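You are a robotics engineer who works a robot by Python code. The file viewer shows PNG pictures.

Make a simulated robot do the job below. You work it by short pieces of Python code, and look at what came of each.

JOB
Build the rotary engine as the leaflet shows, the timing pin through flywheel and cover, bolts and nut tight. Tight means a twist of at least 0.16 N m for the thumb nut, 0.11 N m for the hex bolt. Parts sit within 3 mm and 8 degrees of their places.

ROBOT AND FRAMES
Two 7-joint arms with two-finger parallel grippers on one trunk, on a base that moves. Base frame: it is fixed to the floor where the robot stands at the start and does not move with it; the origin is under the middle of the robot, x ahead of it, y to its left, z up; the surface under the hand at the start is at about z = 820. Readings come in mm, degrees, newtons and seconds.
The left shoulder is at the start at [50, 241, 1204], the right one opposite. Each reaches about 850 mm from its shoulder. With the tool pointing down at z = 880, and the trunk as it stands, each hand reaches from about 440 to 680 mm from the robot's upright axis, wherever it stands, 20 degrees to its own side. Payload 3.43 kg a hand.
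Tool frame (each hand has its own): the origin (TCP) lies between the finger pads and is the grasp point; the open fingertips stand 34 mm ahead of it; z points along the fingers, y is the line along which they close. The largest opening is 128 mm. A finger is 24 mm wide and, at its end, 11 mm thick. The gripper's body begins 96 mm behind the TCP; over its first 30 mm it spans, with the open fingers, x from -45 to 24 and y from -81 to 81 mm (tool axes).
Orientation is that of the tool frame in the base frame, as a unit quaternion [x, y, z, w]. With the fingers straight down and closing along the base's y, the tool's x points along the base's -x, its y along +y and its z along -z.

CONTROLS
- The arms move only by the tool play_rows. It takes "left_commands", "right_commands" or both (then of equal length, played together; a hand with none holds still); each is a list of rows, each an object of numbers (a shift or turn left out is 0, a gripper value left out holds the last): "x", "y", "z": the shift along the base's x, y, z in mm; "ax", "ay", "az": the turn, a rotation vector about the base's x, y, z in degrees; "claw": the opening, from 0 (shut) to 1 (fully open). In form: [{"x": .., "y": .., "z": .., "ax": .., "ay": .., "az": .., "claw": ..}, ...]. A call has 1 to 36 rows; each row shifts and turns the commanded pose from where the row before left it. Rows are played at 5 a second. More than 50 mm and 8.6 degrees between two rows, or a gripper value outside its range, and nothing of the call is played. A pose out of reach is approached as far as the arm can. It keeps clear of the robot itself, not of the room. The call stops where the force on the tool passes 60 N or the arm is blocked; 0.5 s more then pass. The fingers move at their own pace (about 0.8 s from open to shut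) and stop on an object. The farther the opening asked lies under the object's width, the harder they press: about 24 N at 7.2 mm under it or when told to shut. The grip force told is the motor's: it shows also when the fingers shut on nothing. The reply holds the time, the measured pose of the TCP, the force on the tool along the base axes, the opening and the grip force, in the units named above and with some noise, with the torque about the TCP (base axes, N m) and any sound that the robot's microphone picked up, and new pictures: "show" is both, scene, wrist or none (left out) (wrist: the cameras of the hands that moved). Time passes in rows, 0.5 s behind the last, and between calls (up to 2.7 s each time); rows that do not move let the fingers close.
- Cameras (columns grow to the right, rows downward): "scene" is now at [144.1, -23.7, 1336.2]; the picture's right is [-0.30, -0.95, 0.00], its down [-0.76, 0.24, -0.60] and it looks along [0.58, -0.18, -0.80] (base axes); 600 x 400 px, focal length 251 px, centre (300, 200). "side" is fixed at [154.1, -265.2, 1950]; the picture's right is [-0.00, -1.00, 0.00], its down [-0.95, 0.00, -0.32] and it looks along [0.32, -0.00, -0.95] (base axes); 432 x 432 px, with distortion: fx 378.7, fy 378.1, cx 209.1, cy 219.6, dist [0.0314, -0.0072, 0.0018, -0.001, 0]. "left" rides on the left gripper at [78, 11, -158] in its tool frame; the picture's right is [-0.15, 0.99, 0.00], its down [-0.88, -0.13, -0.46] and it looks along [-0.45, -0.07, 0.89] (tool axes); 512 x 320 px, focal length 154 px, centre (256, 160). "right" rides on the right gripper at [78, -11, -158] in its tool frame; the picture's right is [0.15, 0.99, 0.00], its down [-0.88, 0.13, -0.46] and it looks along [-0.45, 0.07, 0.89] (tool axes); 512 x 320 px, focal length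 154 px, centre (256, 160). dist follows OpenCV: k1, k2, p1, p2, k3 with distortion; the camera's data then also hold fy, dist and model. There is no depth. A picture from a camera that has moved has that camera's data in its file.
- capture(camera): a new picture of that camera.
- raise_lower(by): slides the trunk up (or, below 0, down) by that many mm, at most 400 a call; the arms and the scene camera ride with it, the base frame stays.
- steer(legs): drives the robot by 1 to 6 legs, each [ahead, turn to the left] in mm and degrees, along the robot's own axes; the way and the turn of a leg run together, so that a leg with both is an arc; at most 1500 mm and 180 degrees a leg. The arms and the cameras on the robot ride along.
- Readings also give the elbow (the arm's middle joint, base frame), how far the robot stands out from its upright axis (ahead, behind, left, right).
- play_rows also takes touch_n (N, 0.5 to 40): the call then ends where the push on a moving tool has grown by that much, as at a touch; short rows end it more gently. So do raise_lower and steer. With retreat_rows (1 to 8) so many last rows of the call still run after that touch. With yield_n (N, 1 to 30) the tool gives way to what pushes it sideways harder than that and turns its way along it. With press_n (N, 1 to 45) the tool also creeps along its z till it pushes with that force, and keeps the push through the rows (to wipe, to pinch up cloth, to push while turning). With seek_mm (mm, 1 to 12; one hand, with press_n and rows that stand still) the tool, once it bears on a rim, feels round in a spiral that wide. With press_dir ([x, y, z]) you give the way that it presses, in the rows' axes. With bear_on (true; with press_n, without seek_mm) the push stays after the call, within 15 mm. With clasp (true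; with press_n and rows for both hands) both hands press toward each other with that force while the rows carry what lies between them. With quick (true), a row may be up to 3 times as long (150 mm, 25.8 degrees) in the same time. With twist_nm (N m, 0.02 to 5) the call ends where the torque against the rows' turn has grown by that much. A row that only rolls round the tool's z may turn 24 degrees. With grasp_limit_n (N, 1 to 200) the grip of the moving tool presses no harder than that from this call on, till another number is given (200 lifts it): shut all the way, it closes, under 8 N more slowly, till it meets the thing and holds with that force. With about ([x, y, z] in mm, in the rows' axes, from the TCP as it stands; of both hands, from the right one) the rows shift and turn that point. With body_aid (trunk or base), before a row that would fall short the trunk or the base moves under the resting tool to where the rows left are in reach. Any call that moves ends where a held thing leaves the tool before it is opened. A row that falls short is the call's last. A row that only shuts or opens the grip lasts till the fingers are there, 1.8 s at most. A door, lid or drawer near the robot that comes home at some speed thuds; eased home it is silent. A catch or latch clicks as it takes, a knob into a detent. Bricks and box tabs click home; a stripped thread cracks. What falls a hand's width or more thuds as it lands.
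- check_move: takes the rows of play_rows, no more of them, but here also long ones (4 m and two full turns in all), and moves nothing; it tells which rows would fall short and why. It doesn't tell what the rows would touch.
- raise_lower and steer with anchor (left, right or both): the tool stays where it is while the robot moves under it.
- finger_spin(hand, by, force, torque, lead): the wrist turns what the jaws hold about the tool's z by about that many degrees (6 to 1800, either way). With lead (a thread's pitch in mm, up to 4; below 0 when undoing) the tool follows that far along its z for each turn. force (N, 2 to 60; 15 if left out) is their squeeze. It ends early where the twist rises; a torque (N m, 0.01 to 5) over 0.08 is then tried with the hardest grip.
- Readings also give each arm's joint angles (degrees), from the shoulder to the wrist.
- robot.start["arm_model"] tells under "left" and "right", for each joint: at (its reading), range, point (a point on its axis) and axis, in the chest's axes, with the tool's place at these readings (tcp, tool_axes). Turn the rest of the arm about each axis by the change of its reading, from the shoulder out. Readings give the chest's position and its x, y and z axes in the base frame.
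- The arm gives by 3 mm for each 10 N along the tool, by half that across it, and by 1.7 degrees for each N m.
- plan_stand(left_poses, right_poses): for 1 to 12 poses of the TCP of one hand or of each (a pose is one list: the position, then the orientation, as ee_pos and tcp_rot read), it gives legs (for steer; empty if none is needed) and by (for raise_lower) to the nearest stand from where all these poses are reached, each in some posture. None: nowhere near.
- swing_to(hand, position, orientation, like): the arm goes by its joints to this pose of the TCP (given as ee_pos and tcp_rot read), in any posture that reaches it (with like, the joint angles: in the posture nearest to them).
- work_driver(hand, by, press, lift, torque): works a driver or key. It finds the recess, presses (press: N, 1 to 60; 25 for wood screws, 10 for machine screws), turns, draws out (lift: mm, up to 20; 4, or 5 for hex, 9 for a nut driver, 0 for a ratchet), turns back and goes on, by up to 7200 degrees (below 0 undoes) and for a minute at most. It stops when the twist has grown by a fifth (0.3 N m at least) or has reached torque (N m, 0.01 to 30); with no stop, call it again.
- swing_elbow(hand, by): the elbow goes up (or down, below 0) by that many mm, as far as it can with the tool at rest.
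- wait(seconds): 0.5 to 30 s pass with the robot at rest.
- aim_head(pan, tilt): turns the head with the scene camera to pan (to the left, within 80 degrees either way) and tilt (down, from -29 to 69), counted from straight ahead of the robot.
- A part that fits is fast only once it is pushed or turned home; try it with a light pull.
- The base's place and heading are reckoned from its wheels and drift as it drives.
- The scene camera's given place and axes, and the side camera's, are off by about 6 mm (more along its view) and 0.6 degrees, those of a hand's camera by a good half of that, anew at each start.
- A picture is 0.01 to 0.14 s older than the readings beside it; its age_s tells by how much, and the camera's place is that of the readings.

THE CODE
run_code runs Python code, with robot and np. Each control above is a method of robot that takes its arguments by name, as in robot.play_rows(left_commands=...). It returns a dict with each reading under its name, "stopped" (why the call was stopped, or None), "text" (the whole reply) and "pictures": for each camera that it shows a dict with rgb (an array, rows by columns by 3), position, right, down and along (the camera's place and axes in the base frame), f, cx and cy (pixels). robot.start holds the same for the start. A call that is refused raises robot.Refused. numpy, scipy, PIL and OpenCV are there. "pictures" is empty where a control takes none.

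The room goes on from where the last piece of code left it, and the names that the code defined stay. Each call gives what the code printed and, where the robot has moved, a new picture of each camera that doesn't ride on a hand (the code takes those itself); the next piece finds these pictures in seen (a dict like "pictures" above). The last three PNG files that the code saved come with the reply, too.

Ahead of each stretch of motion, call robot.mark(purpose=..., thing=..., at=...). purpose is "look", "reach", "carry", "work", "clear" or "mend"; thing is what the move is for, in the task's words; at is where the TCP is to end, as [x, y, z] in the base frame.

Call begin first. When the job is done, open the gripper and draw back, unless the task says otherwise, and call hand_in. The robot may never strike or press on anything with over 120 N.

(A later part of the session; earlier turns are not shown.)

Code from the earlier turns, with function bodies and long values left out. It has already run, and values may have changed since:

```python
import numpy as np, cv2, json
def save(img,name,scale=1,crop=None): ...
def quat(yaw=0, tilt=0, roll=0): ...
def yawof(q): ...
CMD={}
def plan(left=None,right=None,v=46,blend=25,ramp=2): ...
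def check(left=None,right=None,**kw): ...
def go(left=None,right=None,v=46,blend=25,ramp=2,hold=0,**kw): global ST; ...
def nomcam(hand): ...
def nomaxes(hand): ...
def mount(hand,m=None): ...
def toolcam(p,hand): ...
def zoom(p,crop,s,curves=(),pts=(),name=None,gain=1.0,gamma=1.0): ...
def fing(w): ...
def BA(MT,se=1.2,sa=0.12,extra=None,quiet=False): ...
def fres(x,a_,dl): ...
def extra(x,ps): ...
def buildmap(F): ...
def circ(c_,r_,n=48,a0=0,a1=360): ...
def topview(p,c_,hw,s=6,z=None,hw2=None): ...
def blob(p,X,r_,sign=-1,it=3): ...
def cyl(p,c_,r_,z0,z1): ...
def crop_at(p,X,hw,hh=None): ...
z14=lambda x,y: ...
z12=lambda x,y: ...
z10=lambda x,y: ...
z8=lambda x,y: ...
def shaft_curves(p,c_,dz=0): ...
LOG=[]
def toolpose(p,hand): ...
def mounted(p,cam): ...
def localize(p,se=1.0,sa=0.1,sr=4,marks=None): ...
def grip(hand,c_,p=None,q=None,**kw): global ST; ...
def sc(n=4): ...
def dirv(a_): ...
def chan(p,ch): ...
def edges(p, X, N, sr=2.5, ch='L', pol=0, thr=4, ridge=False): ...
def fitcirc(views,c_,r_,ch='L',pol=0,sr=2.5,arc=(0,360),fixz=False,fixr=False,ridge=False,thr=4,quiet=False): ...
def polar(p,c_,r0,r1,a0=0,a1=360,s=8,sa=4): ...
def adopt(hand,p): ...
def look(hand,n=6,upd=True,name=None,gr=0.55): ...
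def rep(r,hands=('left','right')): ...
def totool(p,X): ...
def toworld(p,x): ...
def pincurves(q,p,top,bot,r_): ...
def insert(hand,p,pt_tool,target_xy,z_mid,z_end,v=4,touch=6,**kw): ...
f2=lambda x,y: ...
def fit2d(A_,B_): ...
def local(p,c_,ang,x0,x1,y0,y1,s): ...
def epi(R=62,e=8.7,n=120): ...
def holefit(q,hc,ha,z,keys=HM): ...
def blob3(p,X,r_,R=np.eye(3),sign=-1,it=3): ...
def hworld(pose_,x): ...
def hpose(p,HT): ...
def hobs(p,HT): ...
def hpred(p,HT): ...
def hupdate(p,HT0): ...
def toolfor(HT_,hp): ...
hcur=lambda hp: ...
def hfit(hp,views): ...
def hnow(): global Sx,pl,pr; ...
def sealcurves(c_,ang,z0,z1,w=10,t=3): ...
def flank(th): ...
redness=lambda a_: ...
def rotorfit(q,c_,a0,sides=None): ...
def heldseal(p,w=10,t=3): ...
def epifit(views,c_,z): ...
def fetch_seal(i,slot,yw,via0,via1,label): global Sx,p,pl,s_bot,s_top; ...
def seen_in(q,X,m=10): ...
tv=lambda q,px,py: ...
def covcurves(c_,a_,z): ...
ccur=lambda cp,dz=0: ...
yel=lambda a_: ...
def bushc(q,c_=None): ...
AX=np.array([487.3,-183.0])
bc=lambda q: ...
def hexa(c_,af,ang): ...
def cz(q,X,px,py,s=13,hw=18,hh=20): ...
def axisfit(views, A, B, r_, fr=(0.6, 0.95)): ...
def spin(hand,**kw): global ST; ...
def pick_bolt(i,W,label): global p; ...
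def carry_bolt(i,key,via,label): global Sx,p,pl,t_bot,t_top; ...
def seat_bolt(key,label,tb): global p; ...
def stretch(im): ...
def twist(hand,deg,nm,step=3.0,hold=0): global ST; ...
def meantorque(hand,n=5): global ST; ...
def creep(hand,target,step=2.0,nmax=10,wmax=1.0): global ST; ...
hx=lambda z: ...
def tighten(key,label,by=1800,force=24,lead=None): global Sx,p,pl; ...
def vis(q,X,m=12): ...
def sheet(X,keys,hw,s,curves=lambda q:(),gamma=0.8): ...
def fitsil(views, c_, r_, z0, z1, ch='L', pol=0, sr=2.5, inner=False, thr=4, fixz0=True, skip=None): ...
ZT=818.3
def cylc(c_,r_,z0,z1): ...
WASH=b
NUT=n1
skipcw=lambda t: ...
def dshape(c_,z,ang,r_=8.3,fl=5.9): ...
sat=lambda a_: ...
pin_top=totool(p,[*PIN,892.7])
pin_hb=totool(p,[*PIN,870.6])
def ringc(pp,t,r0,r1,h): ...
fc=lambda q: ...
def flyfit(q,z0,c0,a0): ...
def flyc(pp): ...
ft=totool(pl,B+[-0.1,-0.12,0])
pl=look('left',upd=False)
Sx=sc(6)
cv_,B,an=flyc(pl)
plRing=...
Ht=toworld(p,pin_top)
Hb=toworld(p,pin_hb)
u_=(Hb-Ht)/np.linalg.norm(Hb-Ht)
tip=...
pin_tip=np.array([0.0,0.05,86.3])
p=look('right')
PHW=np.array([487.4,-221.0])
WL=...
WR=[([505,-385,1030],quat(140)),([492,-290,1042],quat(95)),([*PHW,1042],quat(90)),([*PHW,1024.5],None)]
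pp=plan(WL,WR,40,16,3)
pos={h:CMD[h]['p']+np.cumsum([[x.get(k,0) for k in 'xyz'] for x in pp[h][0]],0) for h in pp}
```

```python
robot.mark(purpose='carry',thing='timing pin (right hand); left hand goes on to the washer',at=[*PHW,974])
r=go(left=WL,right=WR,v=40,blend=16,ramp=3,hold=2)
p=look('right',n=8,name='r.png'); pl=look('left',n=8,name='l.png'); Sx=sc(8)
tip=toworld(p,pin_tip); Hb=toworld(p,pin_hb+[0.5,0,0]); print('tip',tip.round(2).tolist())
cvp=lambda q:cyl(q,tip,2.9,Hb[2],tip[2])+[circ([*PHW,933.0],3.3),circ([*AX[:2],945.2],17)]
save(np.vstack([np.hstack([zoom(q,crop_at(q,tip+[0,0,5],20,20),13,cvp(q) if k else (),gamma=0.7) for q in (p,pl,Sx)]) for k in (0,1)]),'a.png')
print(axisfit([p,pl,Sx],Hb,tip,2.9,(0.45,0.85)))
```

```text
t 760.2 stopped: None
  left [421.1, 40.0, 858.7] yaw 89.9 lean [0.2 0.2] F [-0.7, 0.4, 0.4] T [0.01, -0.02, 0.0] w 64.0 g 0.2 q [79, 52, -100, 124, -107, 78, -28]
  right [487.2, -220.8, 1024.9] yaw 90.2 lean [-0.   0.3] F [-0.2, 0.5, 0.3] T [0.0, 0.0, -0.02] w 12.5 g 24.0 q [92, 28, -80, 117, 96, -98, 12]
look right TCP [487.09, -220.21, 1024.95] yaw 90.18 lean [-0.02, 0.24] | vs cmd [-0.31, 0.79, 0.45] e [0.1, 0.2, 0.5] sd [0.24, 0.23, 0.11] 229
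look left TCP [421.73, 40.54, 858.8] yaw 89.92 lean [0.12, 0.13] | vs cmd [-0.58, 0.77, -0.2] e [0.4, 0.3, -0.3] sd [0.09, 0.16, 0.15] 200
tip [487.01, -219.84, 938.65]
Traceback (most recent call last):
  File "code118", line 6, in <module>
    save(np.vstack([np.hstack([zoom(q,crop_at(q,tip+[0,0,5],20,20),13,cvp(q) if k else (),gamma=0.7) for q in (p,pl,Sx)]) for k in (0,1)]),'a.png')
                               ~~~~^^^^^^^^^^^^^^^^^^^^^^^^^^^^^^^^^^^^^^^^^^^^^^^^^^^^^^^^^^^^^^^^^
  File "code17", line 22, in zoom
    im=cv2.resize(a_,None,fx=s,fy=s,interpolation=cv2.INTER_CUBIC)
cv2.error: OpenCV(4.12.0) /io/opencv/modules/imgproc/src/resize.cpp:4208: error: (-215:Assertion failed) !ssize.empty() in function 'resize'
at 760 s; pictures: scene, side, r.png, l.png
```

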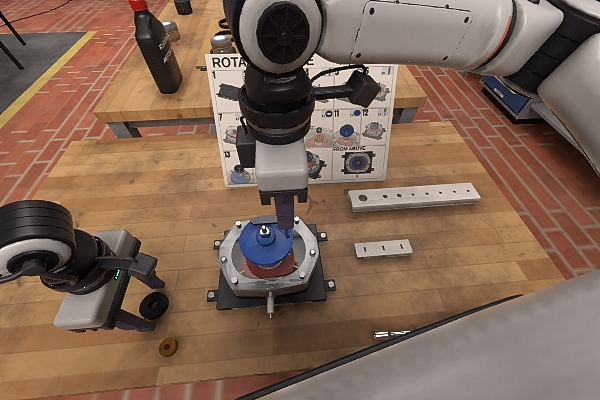

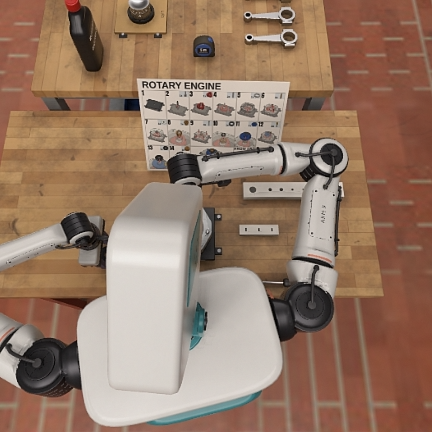

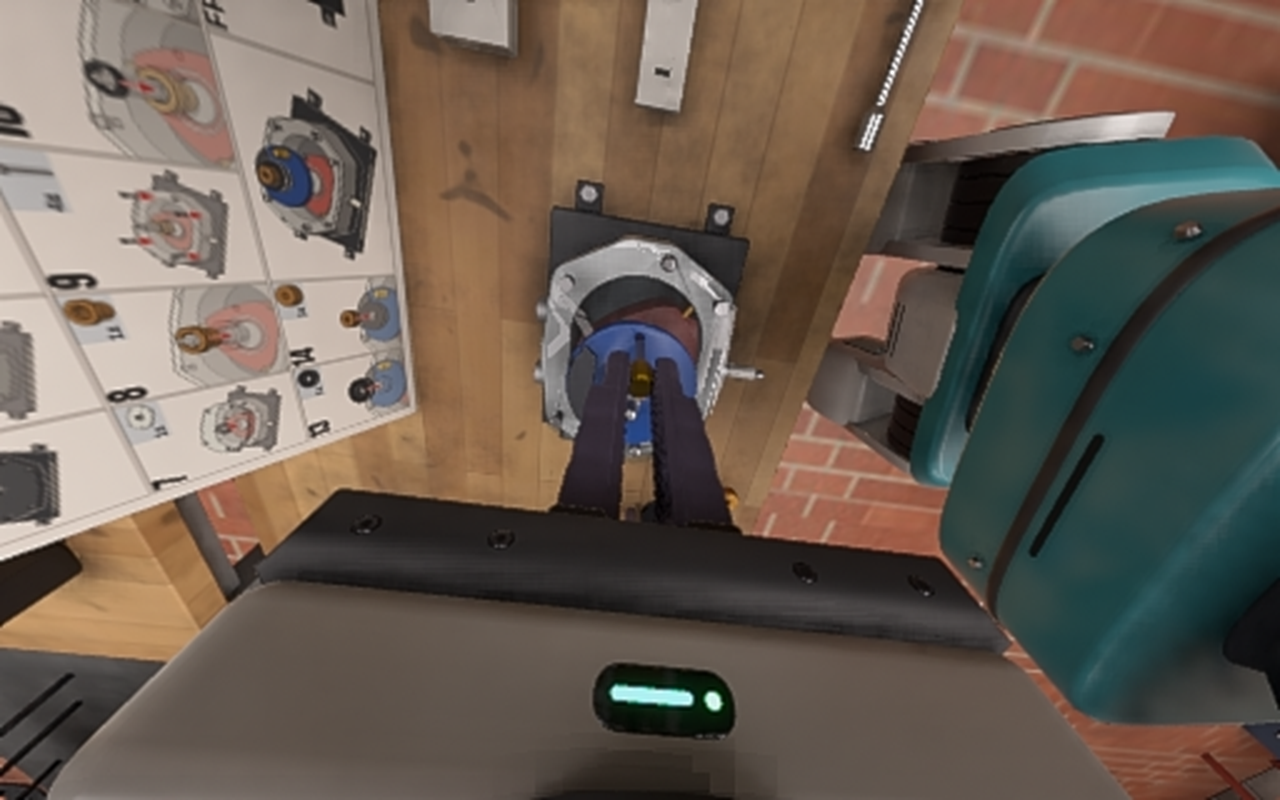

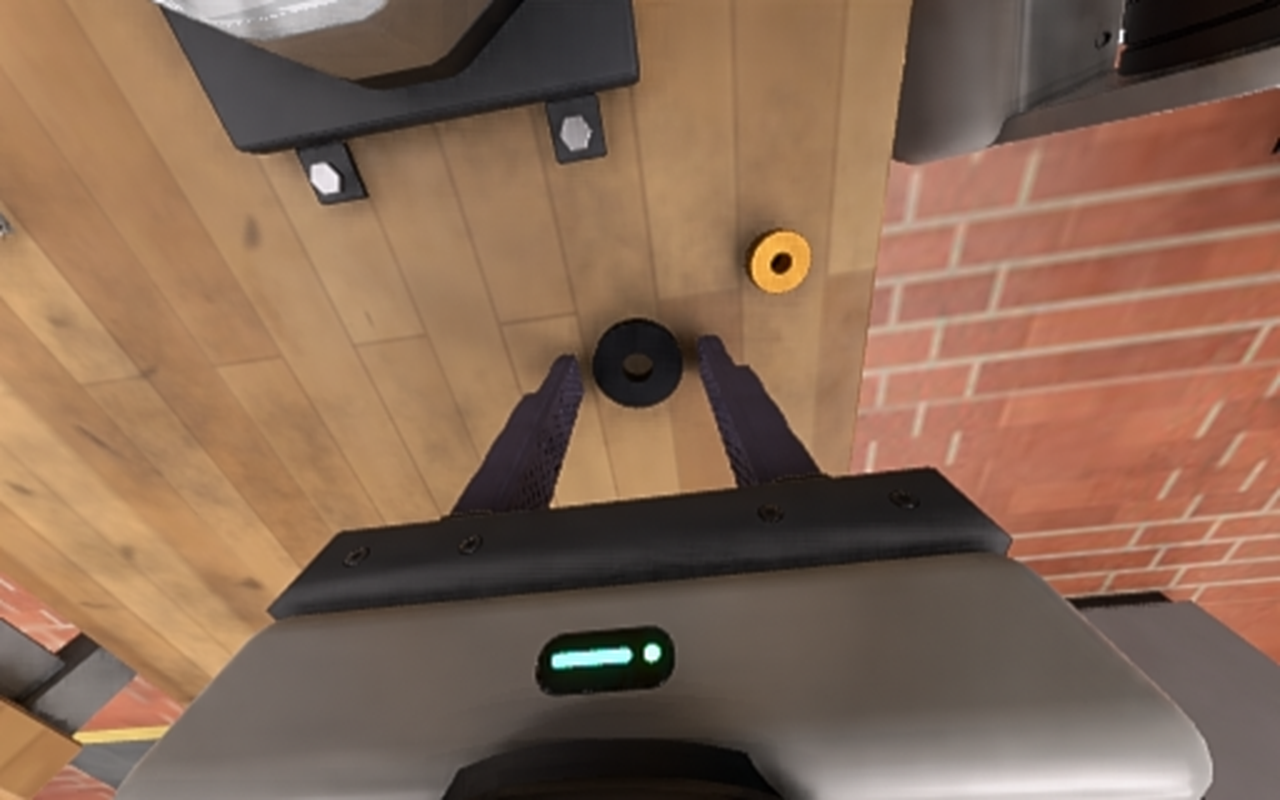

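```python
save(np.vstack([np.hstack([zoom(q,crop_at(q,tip+[0,0,0],22,16),16,cvp(q)+[circ([*AX[:2],933],46.3),circ([*AX[:2],923.1],46.3)] if k else (),gamma=0.7) for q in (p,Sx)]) for k in (0,1)]),'a.png')
print(axisfit([p,Sx],Hb,tip,2.9,(0.6,0.85)))
```

```text
[([0.99, 0.15, -0.0], 0.08, -0.02, 12), ([0.0, -1.0, -0.01], -0.35, -0.17, 12)]
at 760 s; pictures: a.png
```

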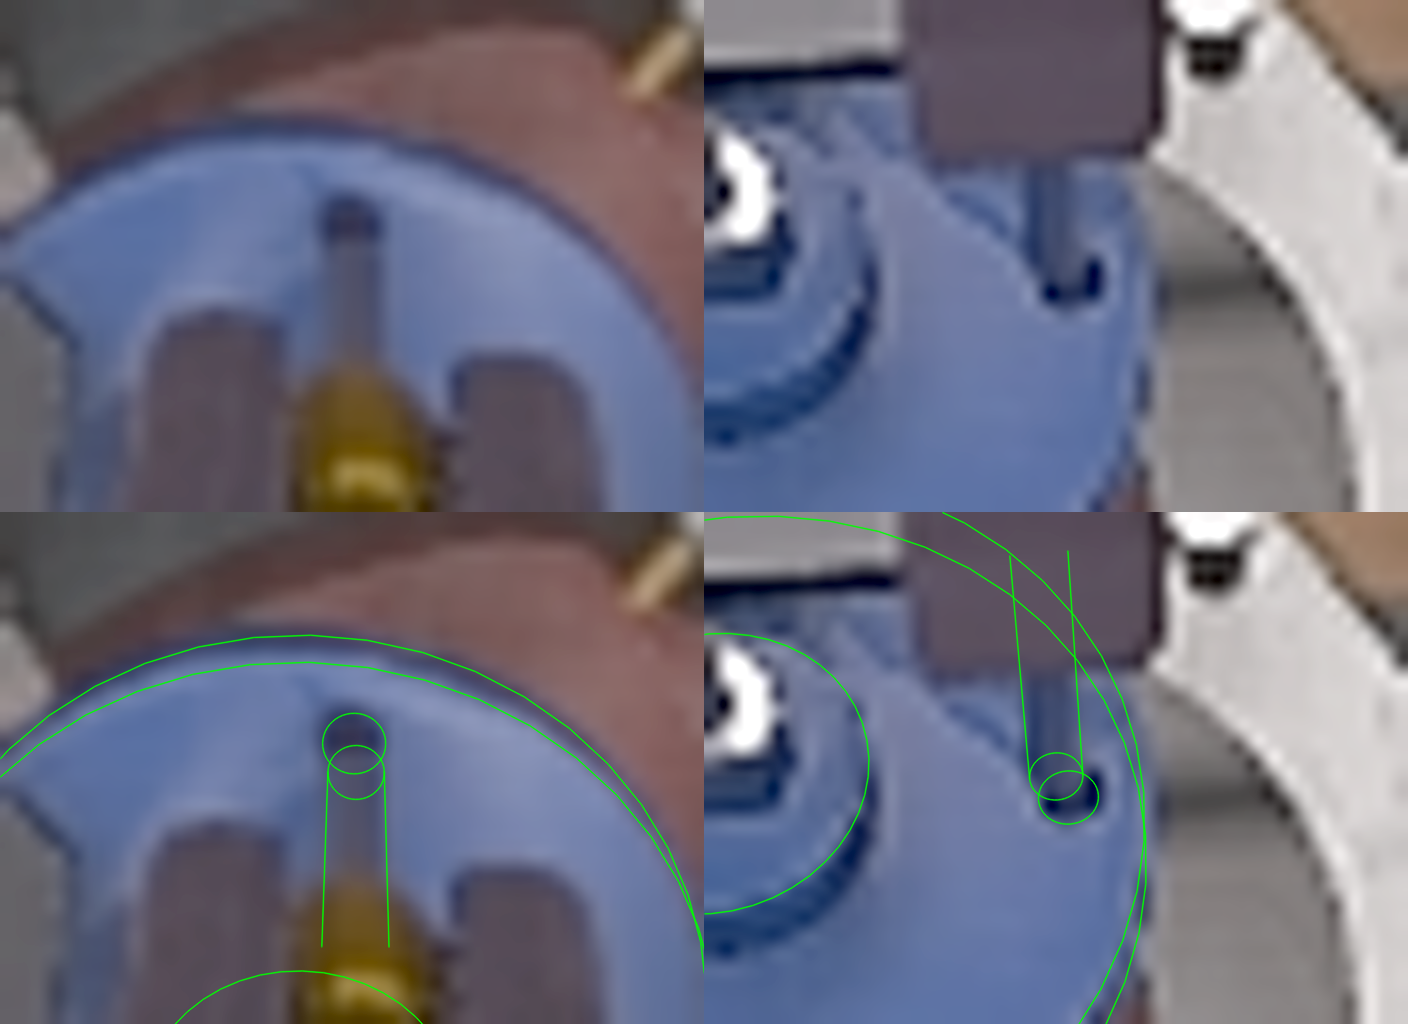

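```python
pt=totool(p,tip+[0,0.15,0])
r=insert('right',p,pt,(487.65,-221.3),1022.5,969,v=4,touch=5)
p=look('right',upd=False); Sx=sc(8)
tip=toworld(p,pin_tip); Hb=toworld(p,pin_hb+[0.5,0,0]); print('tip',tip.round(2).tolist(),'handle bottom',Hb.round(2).tolist())
cvp=lambda q:cyl(q,tip,2.9,Hb[2],tip[2])+[circ([*PHW,933.0],3.3),circ(Hb,6.5),circ([487.5,-221,893.7],3.7)]
save(np.vstack([np.hstack([zoom(q,crop_at(q,tip+[0,0,30],26,20),13,cvp(q) if k else (),gamma=0.7) for q in (p,Sx)]) for k in (0,1)]),'a.png')
```

```text
shift [0.64, -1.61]
t 764.0 stopped: stopped in row 16 (right hand): the force on the tool changed by as much as was asked; the commanded pose now lies on the row's line, as far along as the tool got
  right [487.1, -223.0, 972.7] yaw 90.2 lean [-0.1  0.1] F [-0.5, 0.2, 0.9] T [0.04, 0.01, -0.01] w 12.5 g 24.2 q [86, 28, -85, 118, 89, -95, 12]
look right TCP [487.44, -221.69, 973.29] yaw 90.20 lean [-0.04, -0.04] | vs cmd [0.34, 1.31, 0.59] e [-0.6, -0.5, 0.4] sd [0.23, 0.22, 0.11] 181
tip [487.33, -221.76, 886.99] handle bottom [487.41, -221.76, 932.74]
at 764 s; pictures: scene, side, a.png
```

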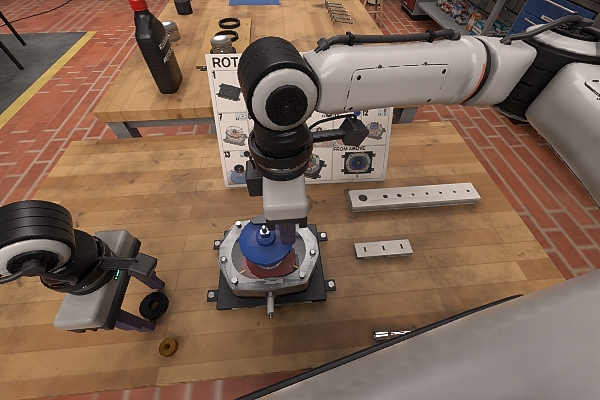

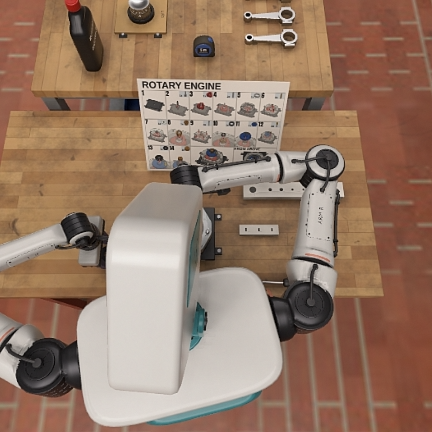

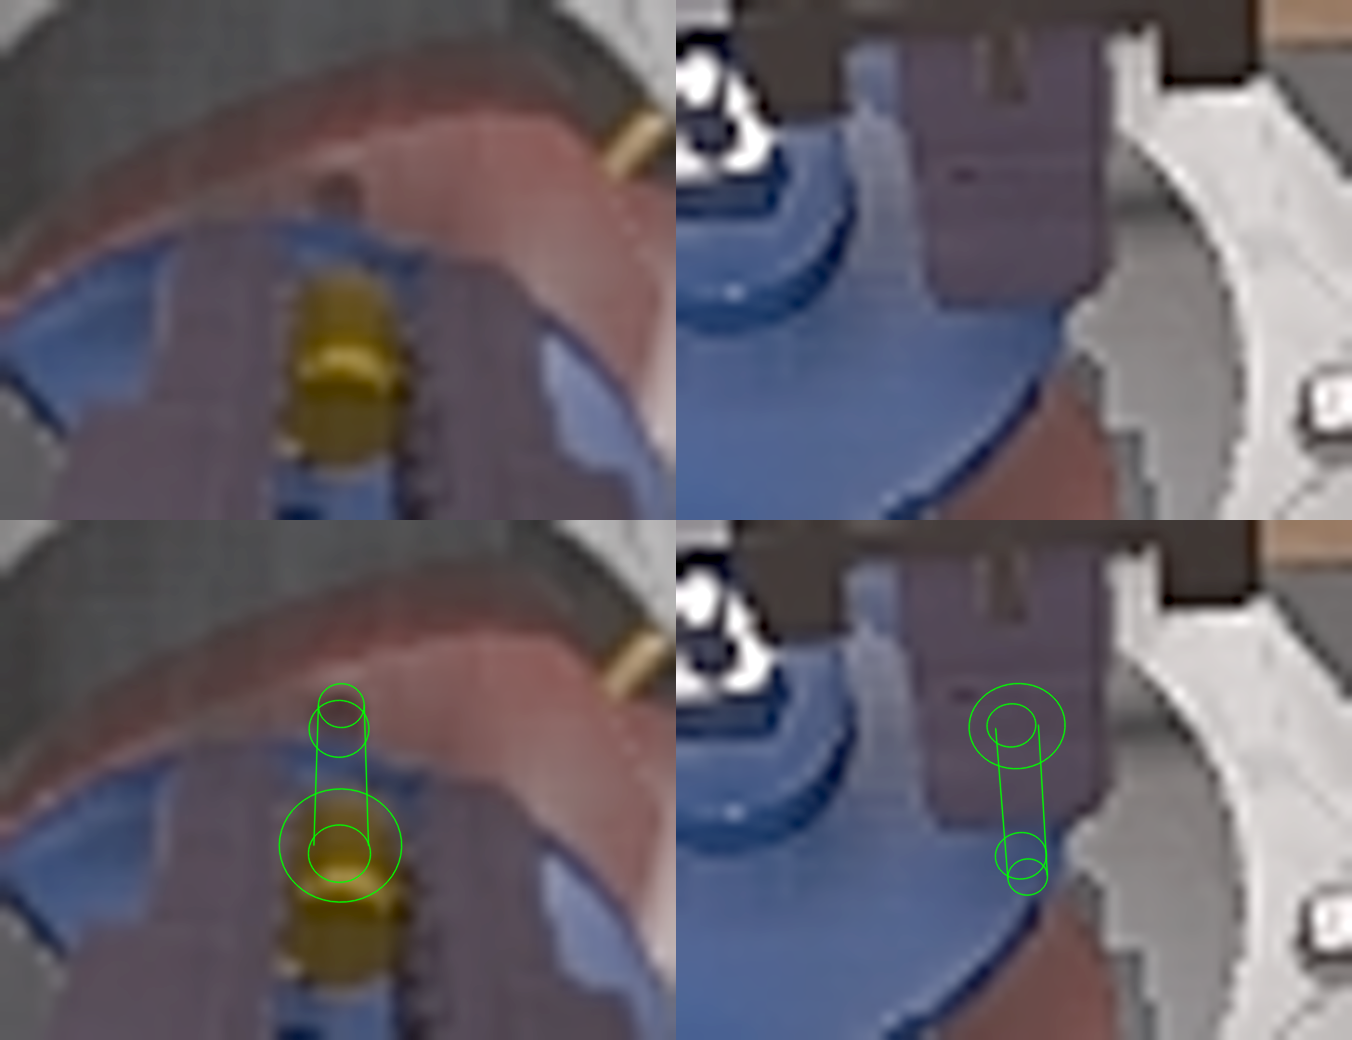

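```python
adopt('right',p)
robot.mark(purpose='reach',thing='washer (left hand); right hand lets go of the timing pin',at=[*WASH[:2],855.6])
d=np.array([*WASH[:2],855.6])-CMD['left']['p']
r=robot.play_rows(left_commands=[dict(x=float(d[0]),y=float(d[1]),z=float(d[2])),{'claw':0}],right_commands=[{'claw':0.19},{'claw':0.19}]); ST=r; rep(r)
CMD['left']['p']=CMD['left']['p']+d; CMD['left']['c']=0; CMD['right']['c']=0.19
pl=look('left',n=8)
wv=fitsil([pl],WASH[:2],23.7,ZT,830.3,'L',1,1.5,skip=lambda t:(np.abs((t+90)%180-90)<35))
wi=fitsil([pl],WASH[:2],8.4,ZT,830.3,'L',-1,1.5,inner=True)
wash_t=totool(pl,[*WASH[:2],ZT]); print(wash_t)
zoom(pl,crop_at(pl,[*WASH[:2],826],28,26),15,cylc(WASH,23.8,ZT,830.3)+cylc(WASH,8.4,ZT,830.3),gamma=0.5,name='a.png');
```

```text
t 765.4 stopped: None
  left [421.1, 38.9, 854.9] yaw 89.9 lean [ 0.2 -0. ] F [0.5, -0.3, -0.1] T [0.03, 0.01, 0.02] w 45.9 g 23.6 q [79, 52, -100, 124, -107, 78, -28]
  right [487.1, -222.3, 972.8] yaw 90.2 lean [-0.1  0.1] F [-0.5, 0.7, -0.8] T [-0.01, -0.01, -0.02] w 24.7 g 0.0 q [86, 29, -85, 118, 89, -95, 12]
look left TCP [421.74, 39.99, 855.15] yaw 89.92 lean [0.08, 0.09] | vs cmd [-0.57, 0.22, -0.45] e [0.2, 0.1, 0.0] sd [0.09, 0.15, 0.15] 195
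sil x,y,r,z0,z1 [421.84, 39.87, 23.72, 818.3, 830.14] [46] rms 0.12
sil x,y,r,z0,z1 [421.9, 40.09, 8.23, 818.3, 828.86] [66] rms 0.16
[ 0.3 -0.5 36.9]
at 765 s; pictures: scene, side, a.png
```

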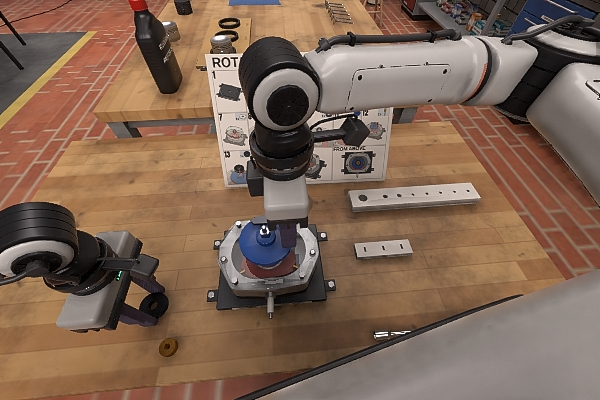

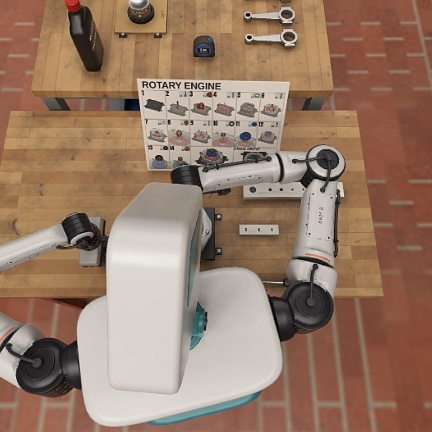

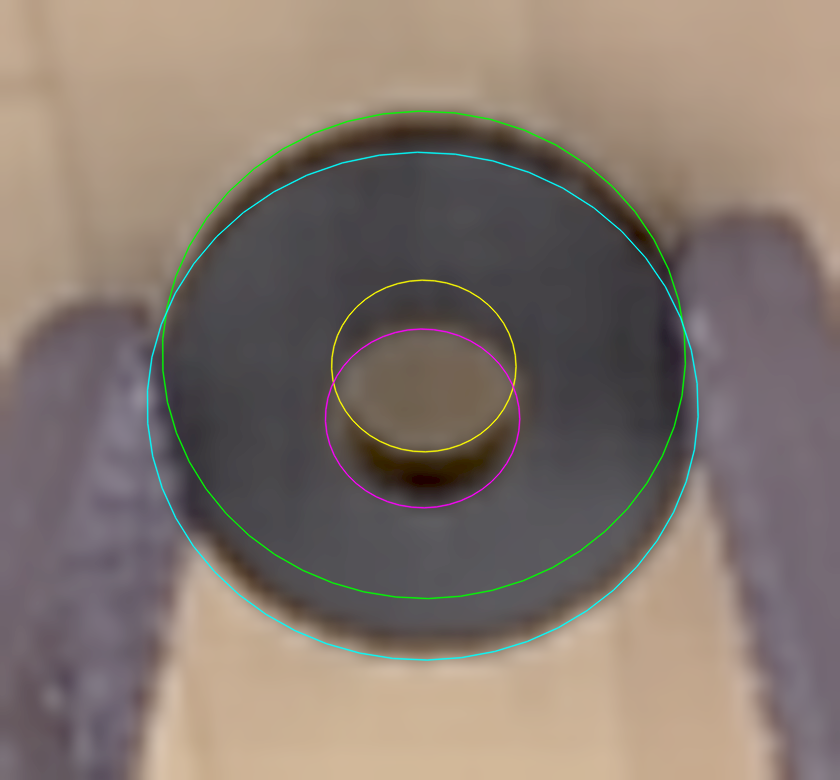

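```python
wash_t=totool(pl,[421.85,39.87,ZT])
WL=[([*pl['T'][:2],900],None),([440,10,1000],quat(90)),([480,-130,1028],None),([*AX[:2],1026],None),([*AX[:2],997.5],None)]
WR=[([*p['T'][:2],1015],None,0.19),([495,-320,1010],quat(110),0.19),([510,-425,975],quat(160),0.19)]
check(left=WL,right=WR,v=36,blend=14,ramp=3)
pp=plan(WL,WR,36,14,3); pos={h:CMD[h]['p']+np.cumsum([[x.get(k,0) for k in 'xyz'] for x in pp[h][0]],0) for h in pp}
sep=pos['left'][:,1]-pos['right'][:,1]; print(np.round(sep))
print(np.round(pos['right'][:6],1))
```

```text
rows 16
every row is in reach
[262. 262. 270. 292. 313. 332. 332. 317. 301. 286. 271. 255. 239. 234. 239. 242.]
[[ 487.4 -221.7  981.9]
 [ 487.4 -221.7  999.1]
 [ 488.1 -230.4 1014.3]
 [ 490.4 -259.6 1013.1]
 [ 492.6 -289.  1011.6]
 [ 494.8 -317.1 1009.9]]
at 765 s; pictures: scene, side
```

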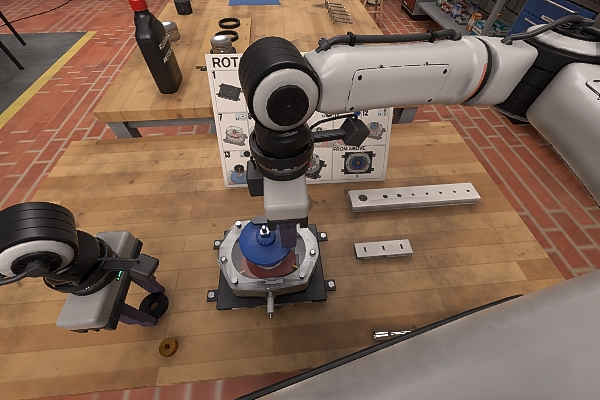

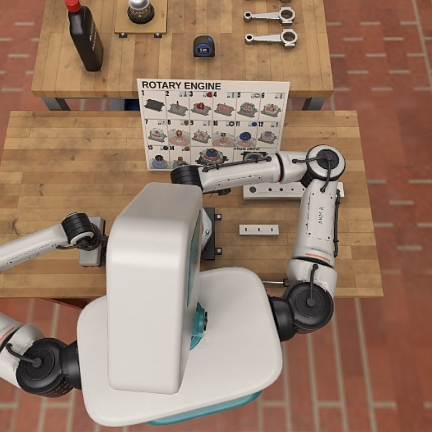

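```python
WR[-1]=([510,-440,975],quat(160),0.19)
robot.mark(purpose='carry',thing='washer',at=[*AX[:2],982])
r=go(left=WL,right=WR,v=36,blend=14,ramp=3,hold=2)
p=look('right',n=8,name='r.png'); pl=look('left',n=8); Sx=sc(6)
B=toworld(pl,wash_t); print(B.round(2).tolist())
cv_=ringc(pl,wash_t,23.7,8.3,12)+[circ([*AX[:2],970.5],4)]
save(np.vstack([np.hstack([zoom(q,crop_at(q,[*AX[:2],965],28,24),9,cv_ if k else (),gamma=0.6) for q in (pl,p,Sx)]) for k in(0,1)]),'a.png')
```

```text
t 769.1 stopped: None
  left [487.2, -183.9, 996.8] yaw 89.9 lean [0.1 0.1] F [0.3, -0.1, 0.8] T [0.02, -0.02, 0.0] w 45.9 g 24.1 q [95, 8, -90, 101, -85, 90, -10]
  right [510.1, -440.7, 974.5] yaw 160.0 lean [-0.2 -0.1] F [-0.3, -0.5, 0.4] T [-0.03, -0.01, 0.01] w 24.7 g 0.1 q [80, 74, -77, 132, 90, -94, -90]
look right TCP [510.86, -441.33, 975.23] yaw 159.85 lean [-0.24, 0.01] | vs cmd [0.86, -1.33, 0.23] e [0.9, -1.0, 0.2] sd [0.2, 0.1, 0.08] 256
look left TCP [488.69, -184.0, 996.94] yaw 89.92 lean [0.04, 0.11] | vs cmd [1.39, -1.0, -0.56] e [1.0, 0.1, 1.9] sd [0.27, 0.26, 0.12] 171
[488.78, -184.11, 960.09]
at 769 s; pictures: scene, side, r.png, a.png
```

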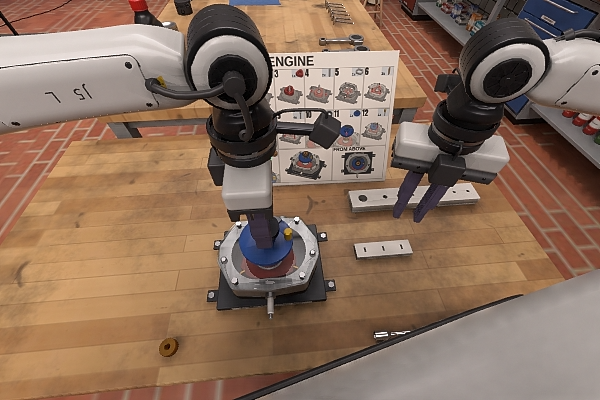

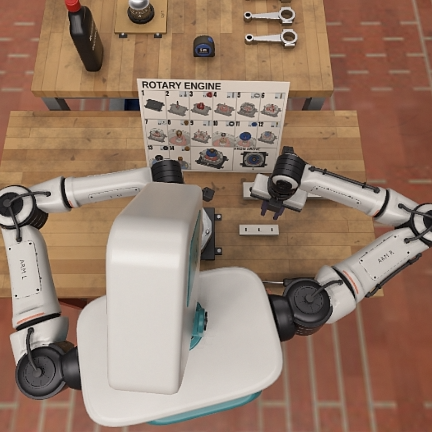

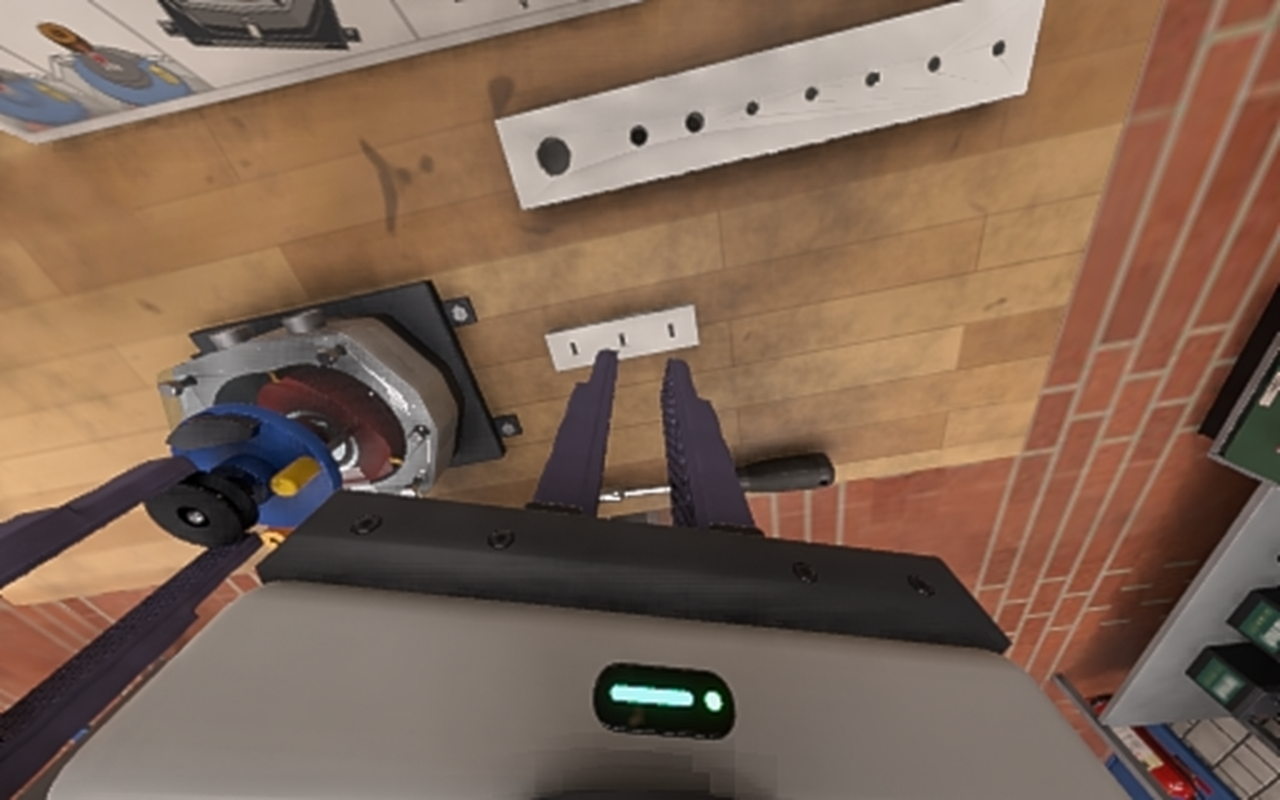

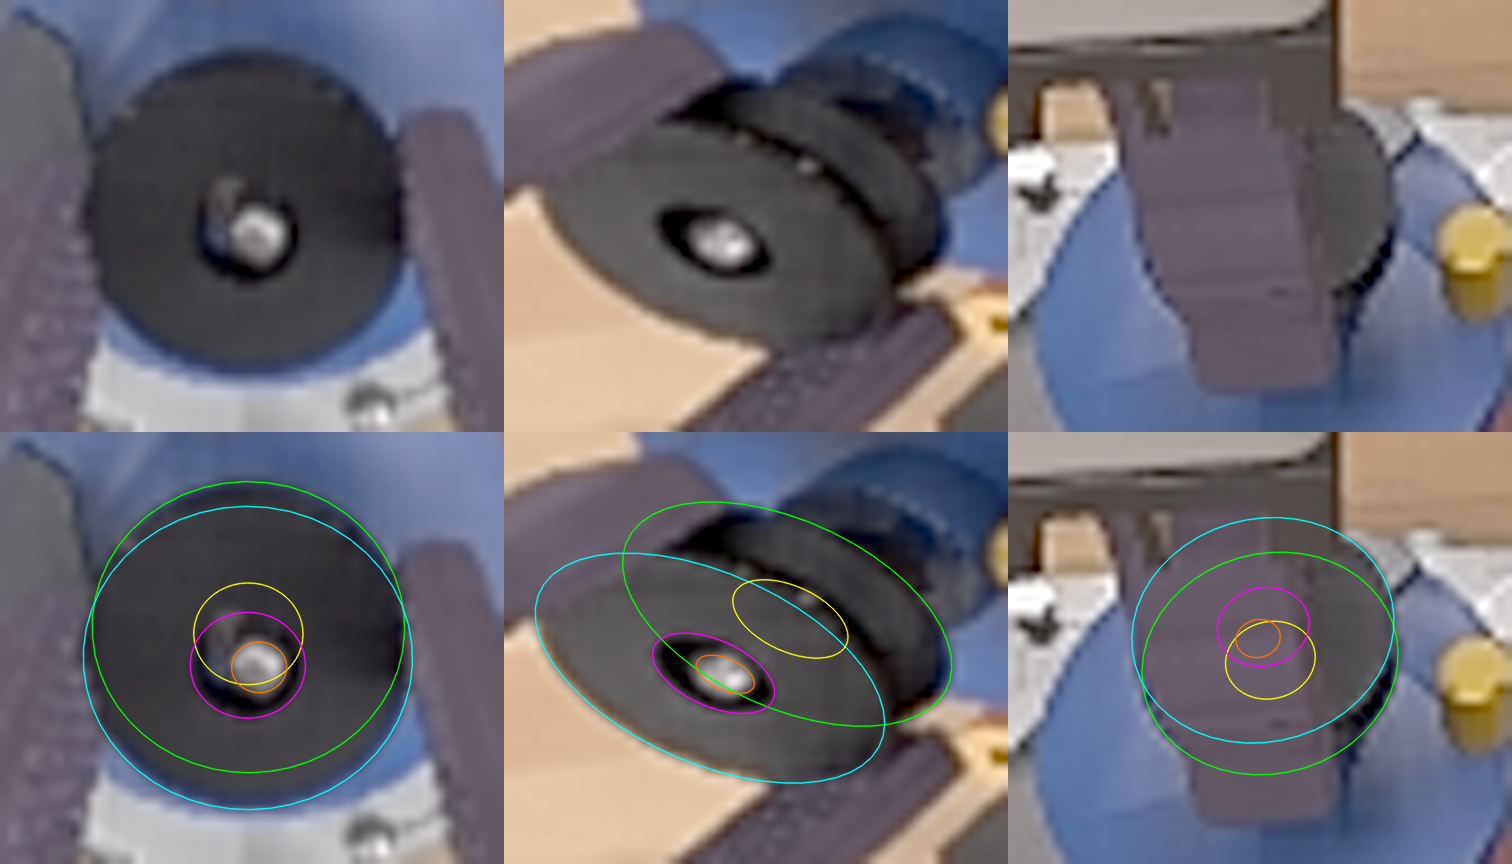

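```python
r=insert('left',pl,wash_t,(487.45,-183.1),996.0,977,v=3,touch=6)
pl=look('left',upd=False); p=look('right',upd=False); Sx=sc(6)
B=toworld(pl,wash_t); print(B.round(2).tolist())
cv_=ringc(pl,wash_t,23.7,8.3,12)+[circ([*AX[:2],970.5],4)]
save(np.vstack([np.hstack([zoom(q,crop_at(q,[*AX[:2],955],28,24),9,cv_ if k else (),gamma=0.6) for q in (pl,p,Sx)]) for k in(0,1)]),'a.png')
```

```text
shift [-1.33, 1.01]
t 771.4 stopped: stopped in row 8 (left hand): the force on the tool changed by as much as was asked; the commanded pose now lies on the row's line, as far along as the tool got
  left [486.2, -182.8, 982.1] yaw 89.9 lean [ 0.2 -0. ] F [0.3, -0.2, 0.4] T [0.01, 0.01, -0.01] w 45.9 g 24.1 q [93, 8, -91, 101, -87, 89, -10]
look left TCP [487.36, -182.55, 982.3] yaw 89.92 lean [0.13, 0.09] | vs cmd [1.16, 0.25, 0.2] e [0.6, 1.0, 0.5] sd [0.27, 0.26, 0.12] 165
look right TCP [510.61, -441.13, 975.33] yaw 159.83 lean [-0.24, -0.01] | vs cmd [-0.25, 0.2, 0.1] e [0.9, -1.0, 0.3] sd [0.2, 0.1, 0.08] 261
[487.5, -182.68, 945.45]
at 771 s; pictures: scene, side, a.png
```

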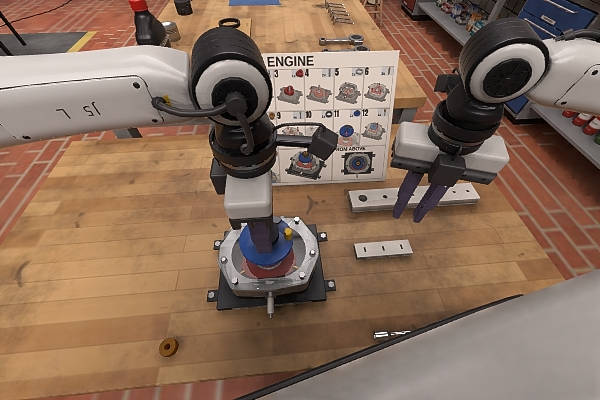

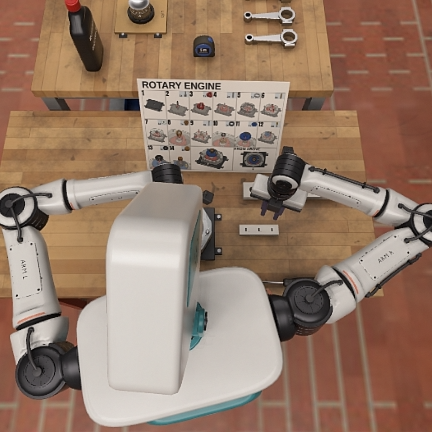

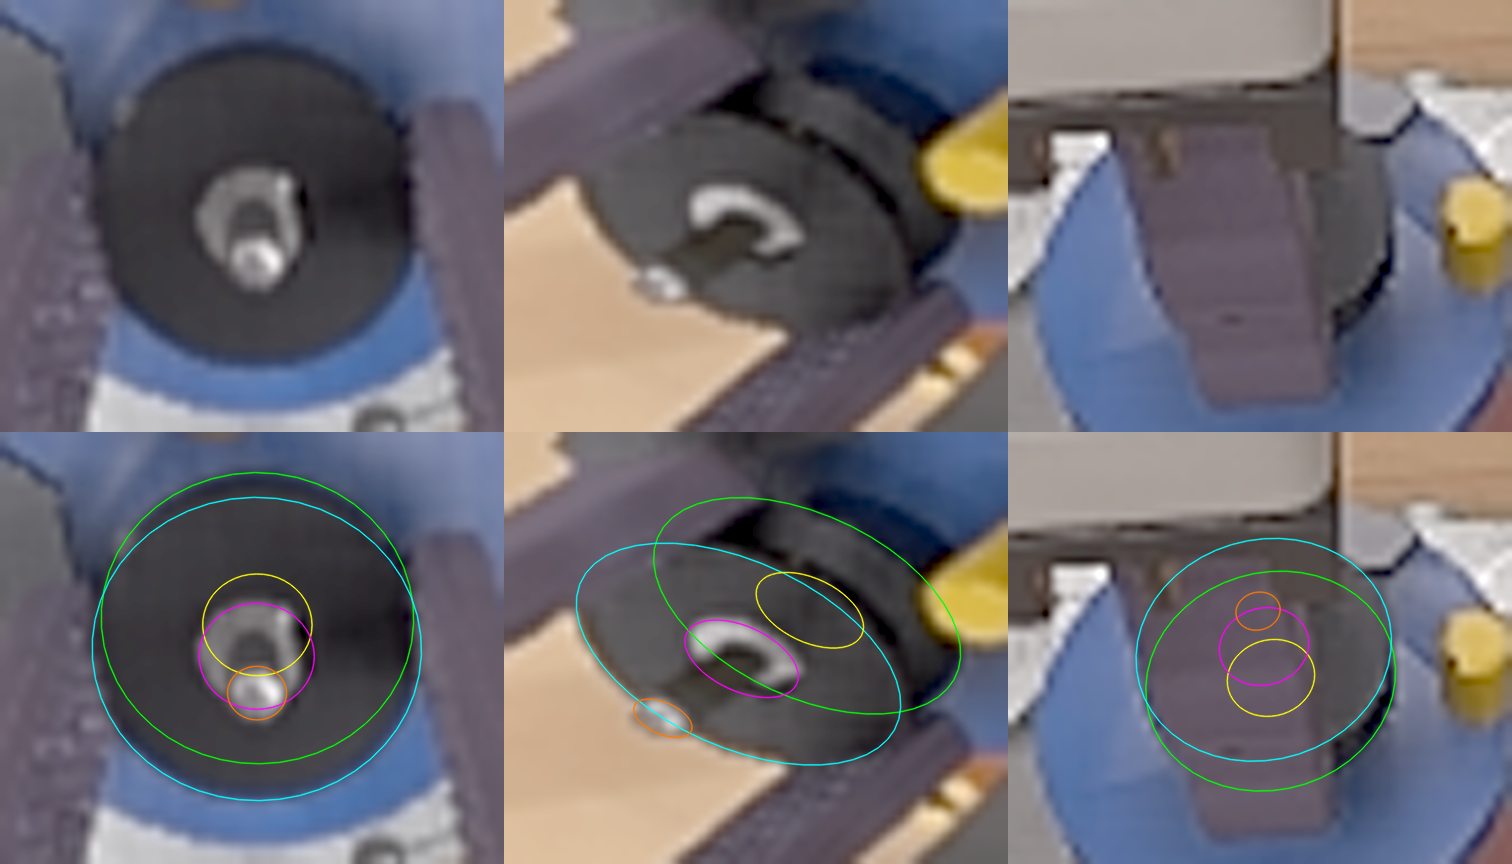

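```python
adopt('left',pl); c_old=CMD['left']['c']; CMD['left']['c']=0.46
WL=[([*pl['T'][:2],1022],None,0.46),([440,-100,1015],quat(100),0.4),([*NUT[:2],930],quat(120),0.33),([*NUT[:2],860],None,0.33)]
check(left=WL,v=44,blend=14,ramp=3); CMD['left']['c']=c_old
```

```text
rows 12
every row is in reach
at 771 s; pictures: scene, side
```

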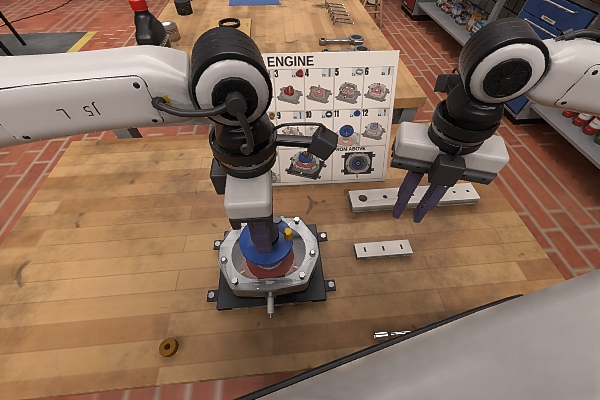

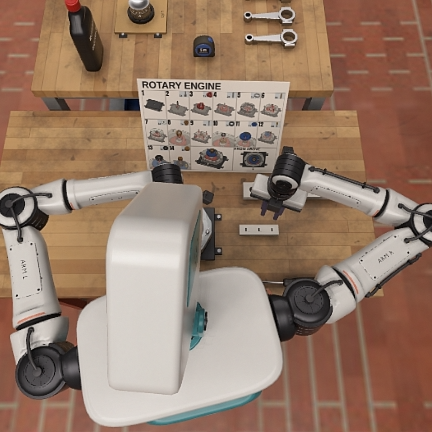

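```python
robot.mark(purpose='clear',thing='washer',at=[*AX[:2],1020])
r=grip('left',0.46)
robot.mark(purpose='reach',thing='thumb nut',at=[*NUT[:2],857])
r=go(left=WL,v=44,blend=14,ramp=3,hold=1)
pl=look('left',n=8,name='l.png'); p=look('right',n=8,upd=False); Sx=sc(8)
nn=fitcirc([pl],NUT[:3],4.7,'L',1,2)
zoom(pl,crop_at(pl,[*NUT[:2],828],24,20),16,cylc(NUT,13.5,ZT,831.8)+[circ(NUT[:3],4.7)],gamma=0.7,name='a.png')
cv_=[circ([*AX[:2],957.3],23.7),circ([*AX[:2],970.5],4),circ([*PHW,955],6.5),circ([*PHW,933],6.5),circ([*AX[:2],933],46.3)]
save(np.vstack([np.hstack([zoom(q,crop_at(q,[*AX[:2],945],42,32),9,cv_ if k else (),gamma=0.7) for q in (p,Sx)]) for k in(0,1)]),'b.png')
```

```text
t 772.1 stopped: None
  left [486.1, -182.8, 982.1] yaw 89.9 lean [ 0.2 -0. ] F [-0.1, 0.5, -0.6] T [0.0, -0.03, 0.0] w 58.9 g 0.1 q [93, 8, -91, 101, -87, 89, -10]
t 775.2 stopped: None
  left [346.6, -4.9, 859.2] yaw 120.0 lean [0.1 0.2] F [-0.6, -0.4, -0.6] T [-0.01, -0.05, 0.01] w 41.9 g 0.1 q [79, 50, -106, 139, -114, 80, 20]
look left TCP [347.75, -2.86, 860.05] yaw 120.10 lean [0.17, 0.13] | vs cmd [-1.74, 0.19, 0.05] e [-0.0, 0.3, 1.4] sd [0.14, 0.12, 0.17] 171
look right TCP [510.73, -441.05, 975.29] yaw 159.82 lean [-0.23, -0.01] | vs cmd [-0.13, 0.29, 0.06] e [0.9, -0.9, 0.3] sd [0.18, 0.1, 0.08] 291
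circle [349.5, -2.89, 831.81, 4.75] n [60] rms px 0.11
at 775 s; pictures: scene, side, l.png, a.png, b.png
```

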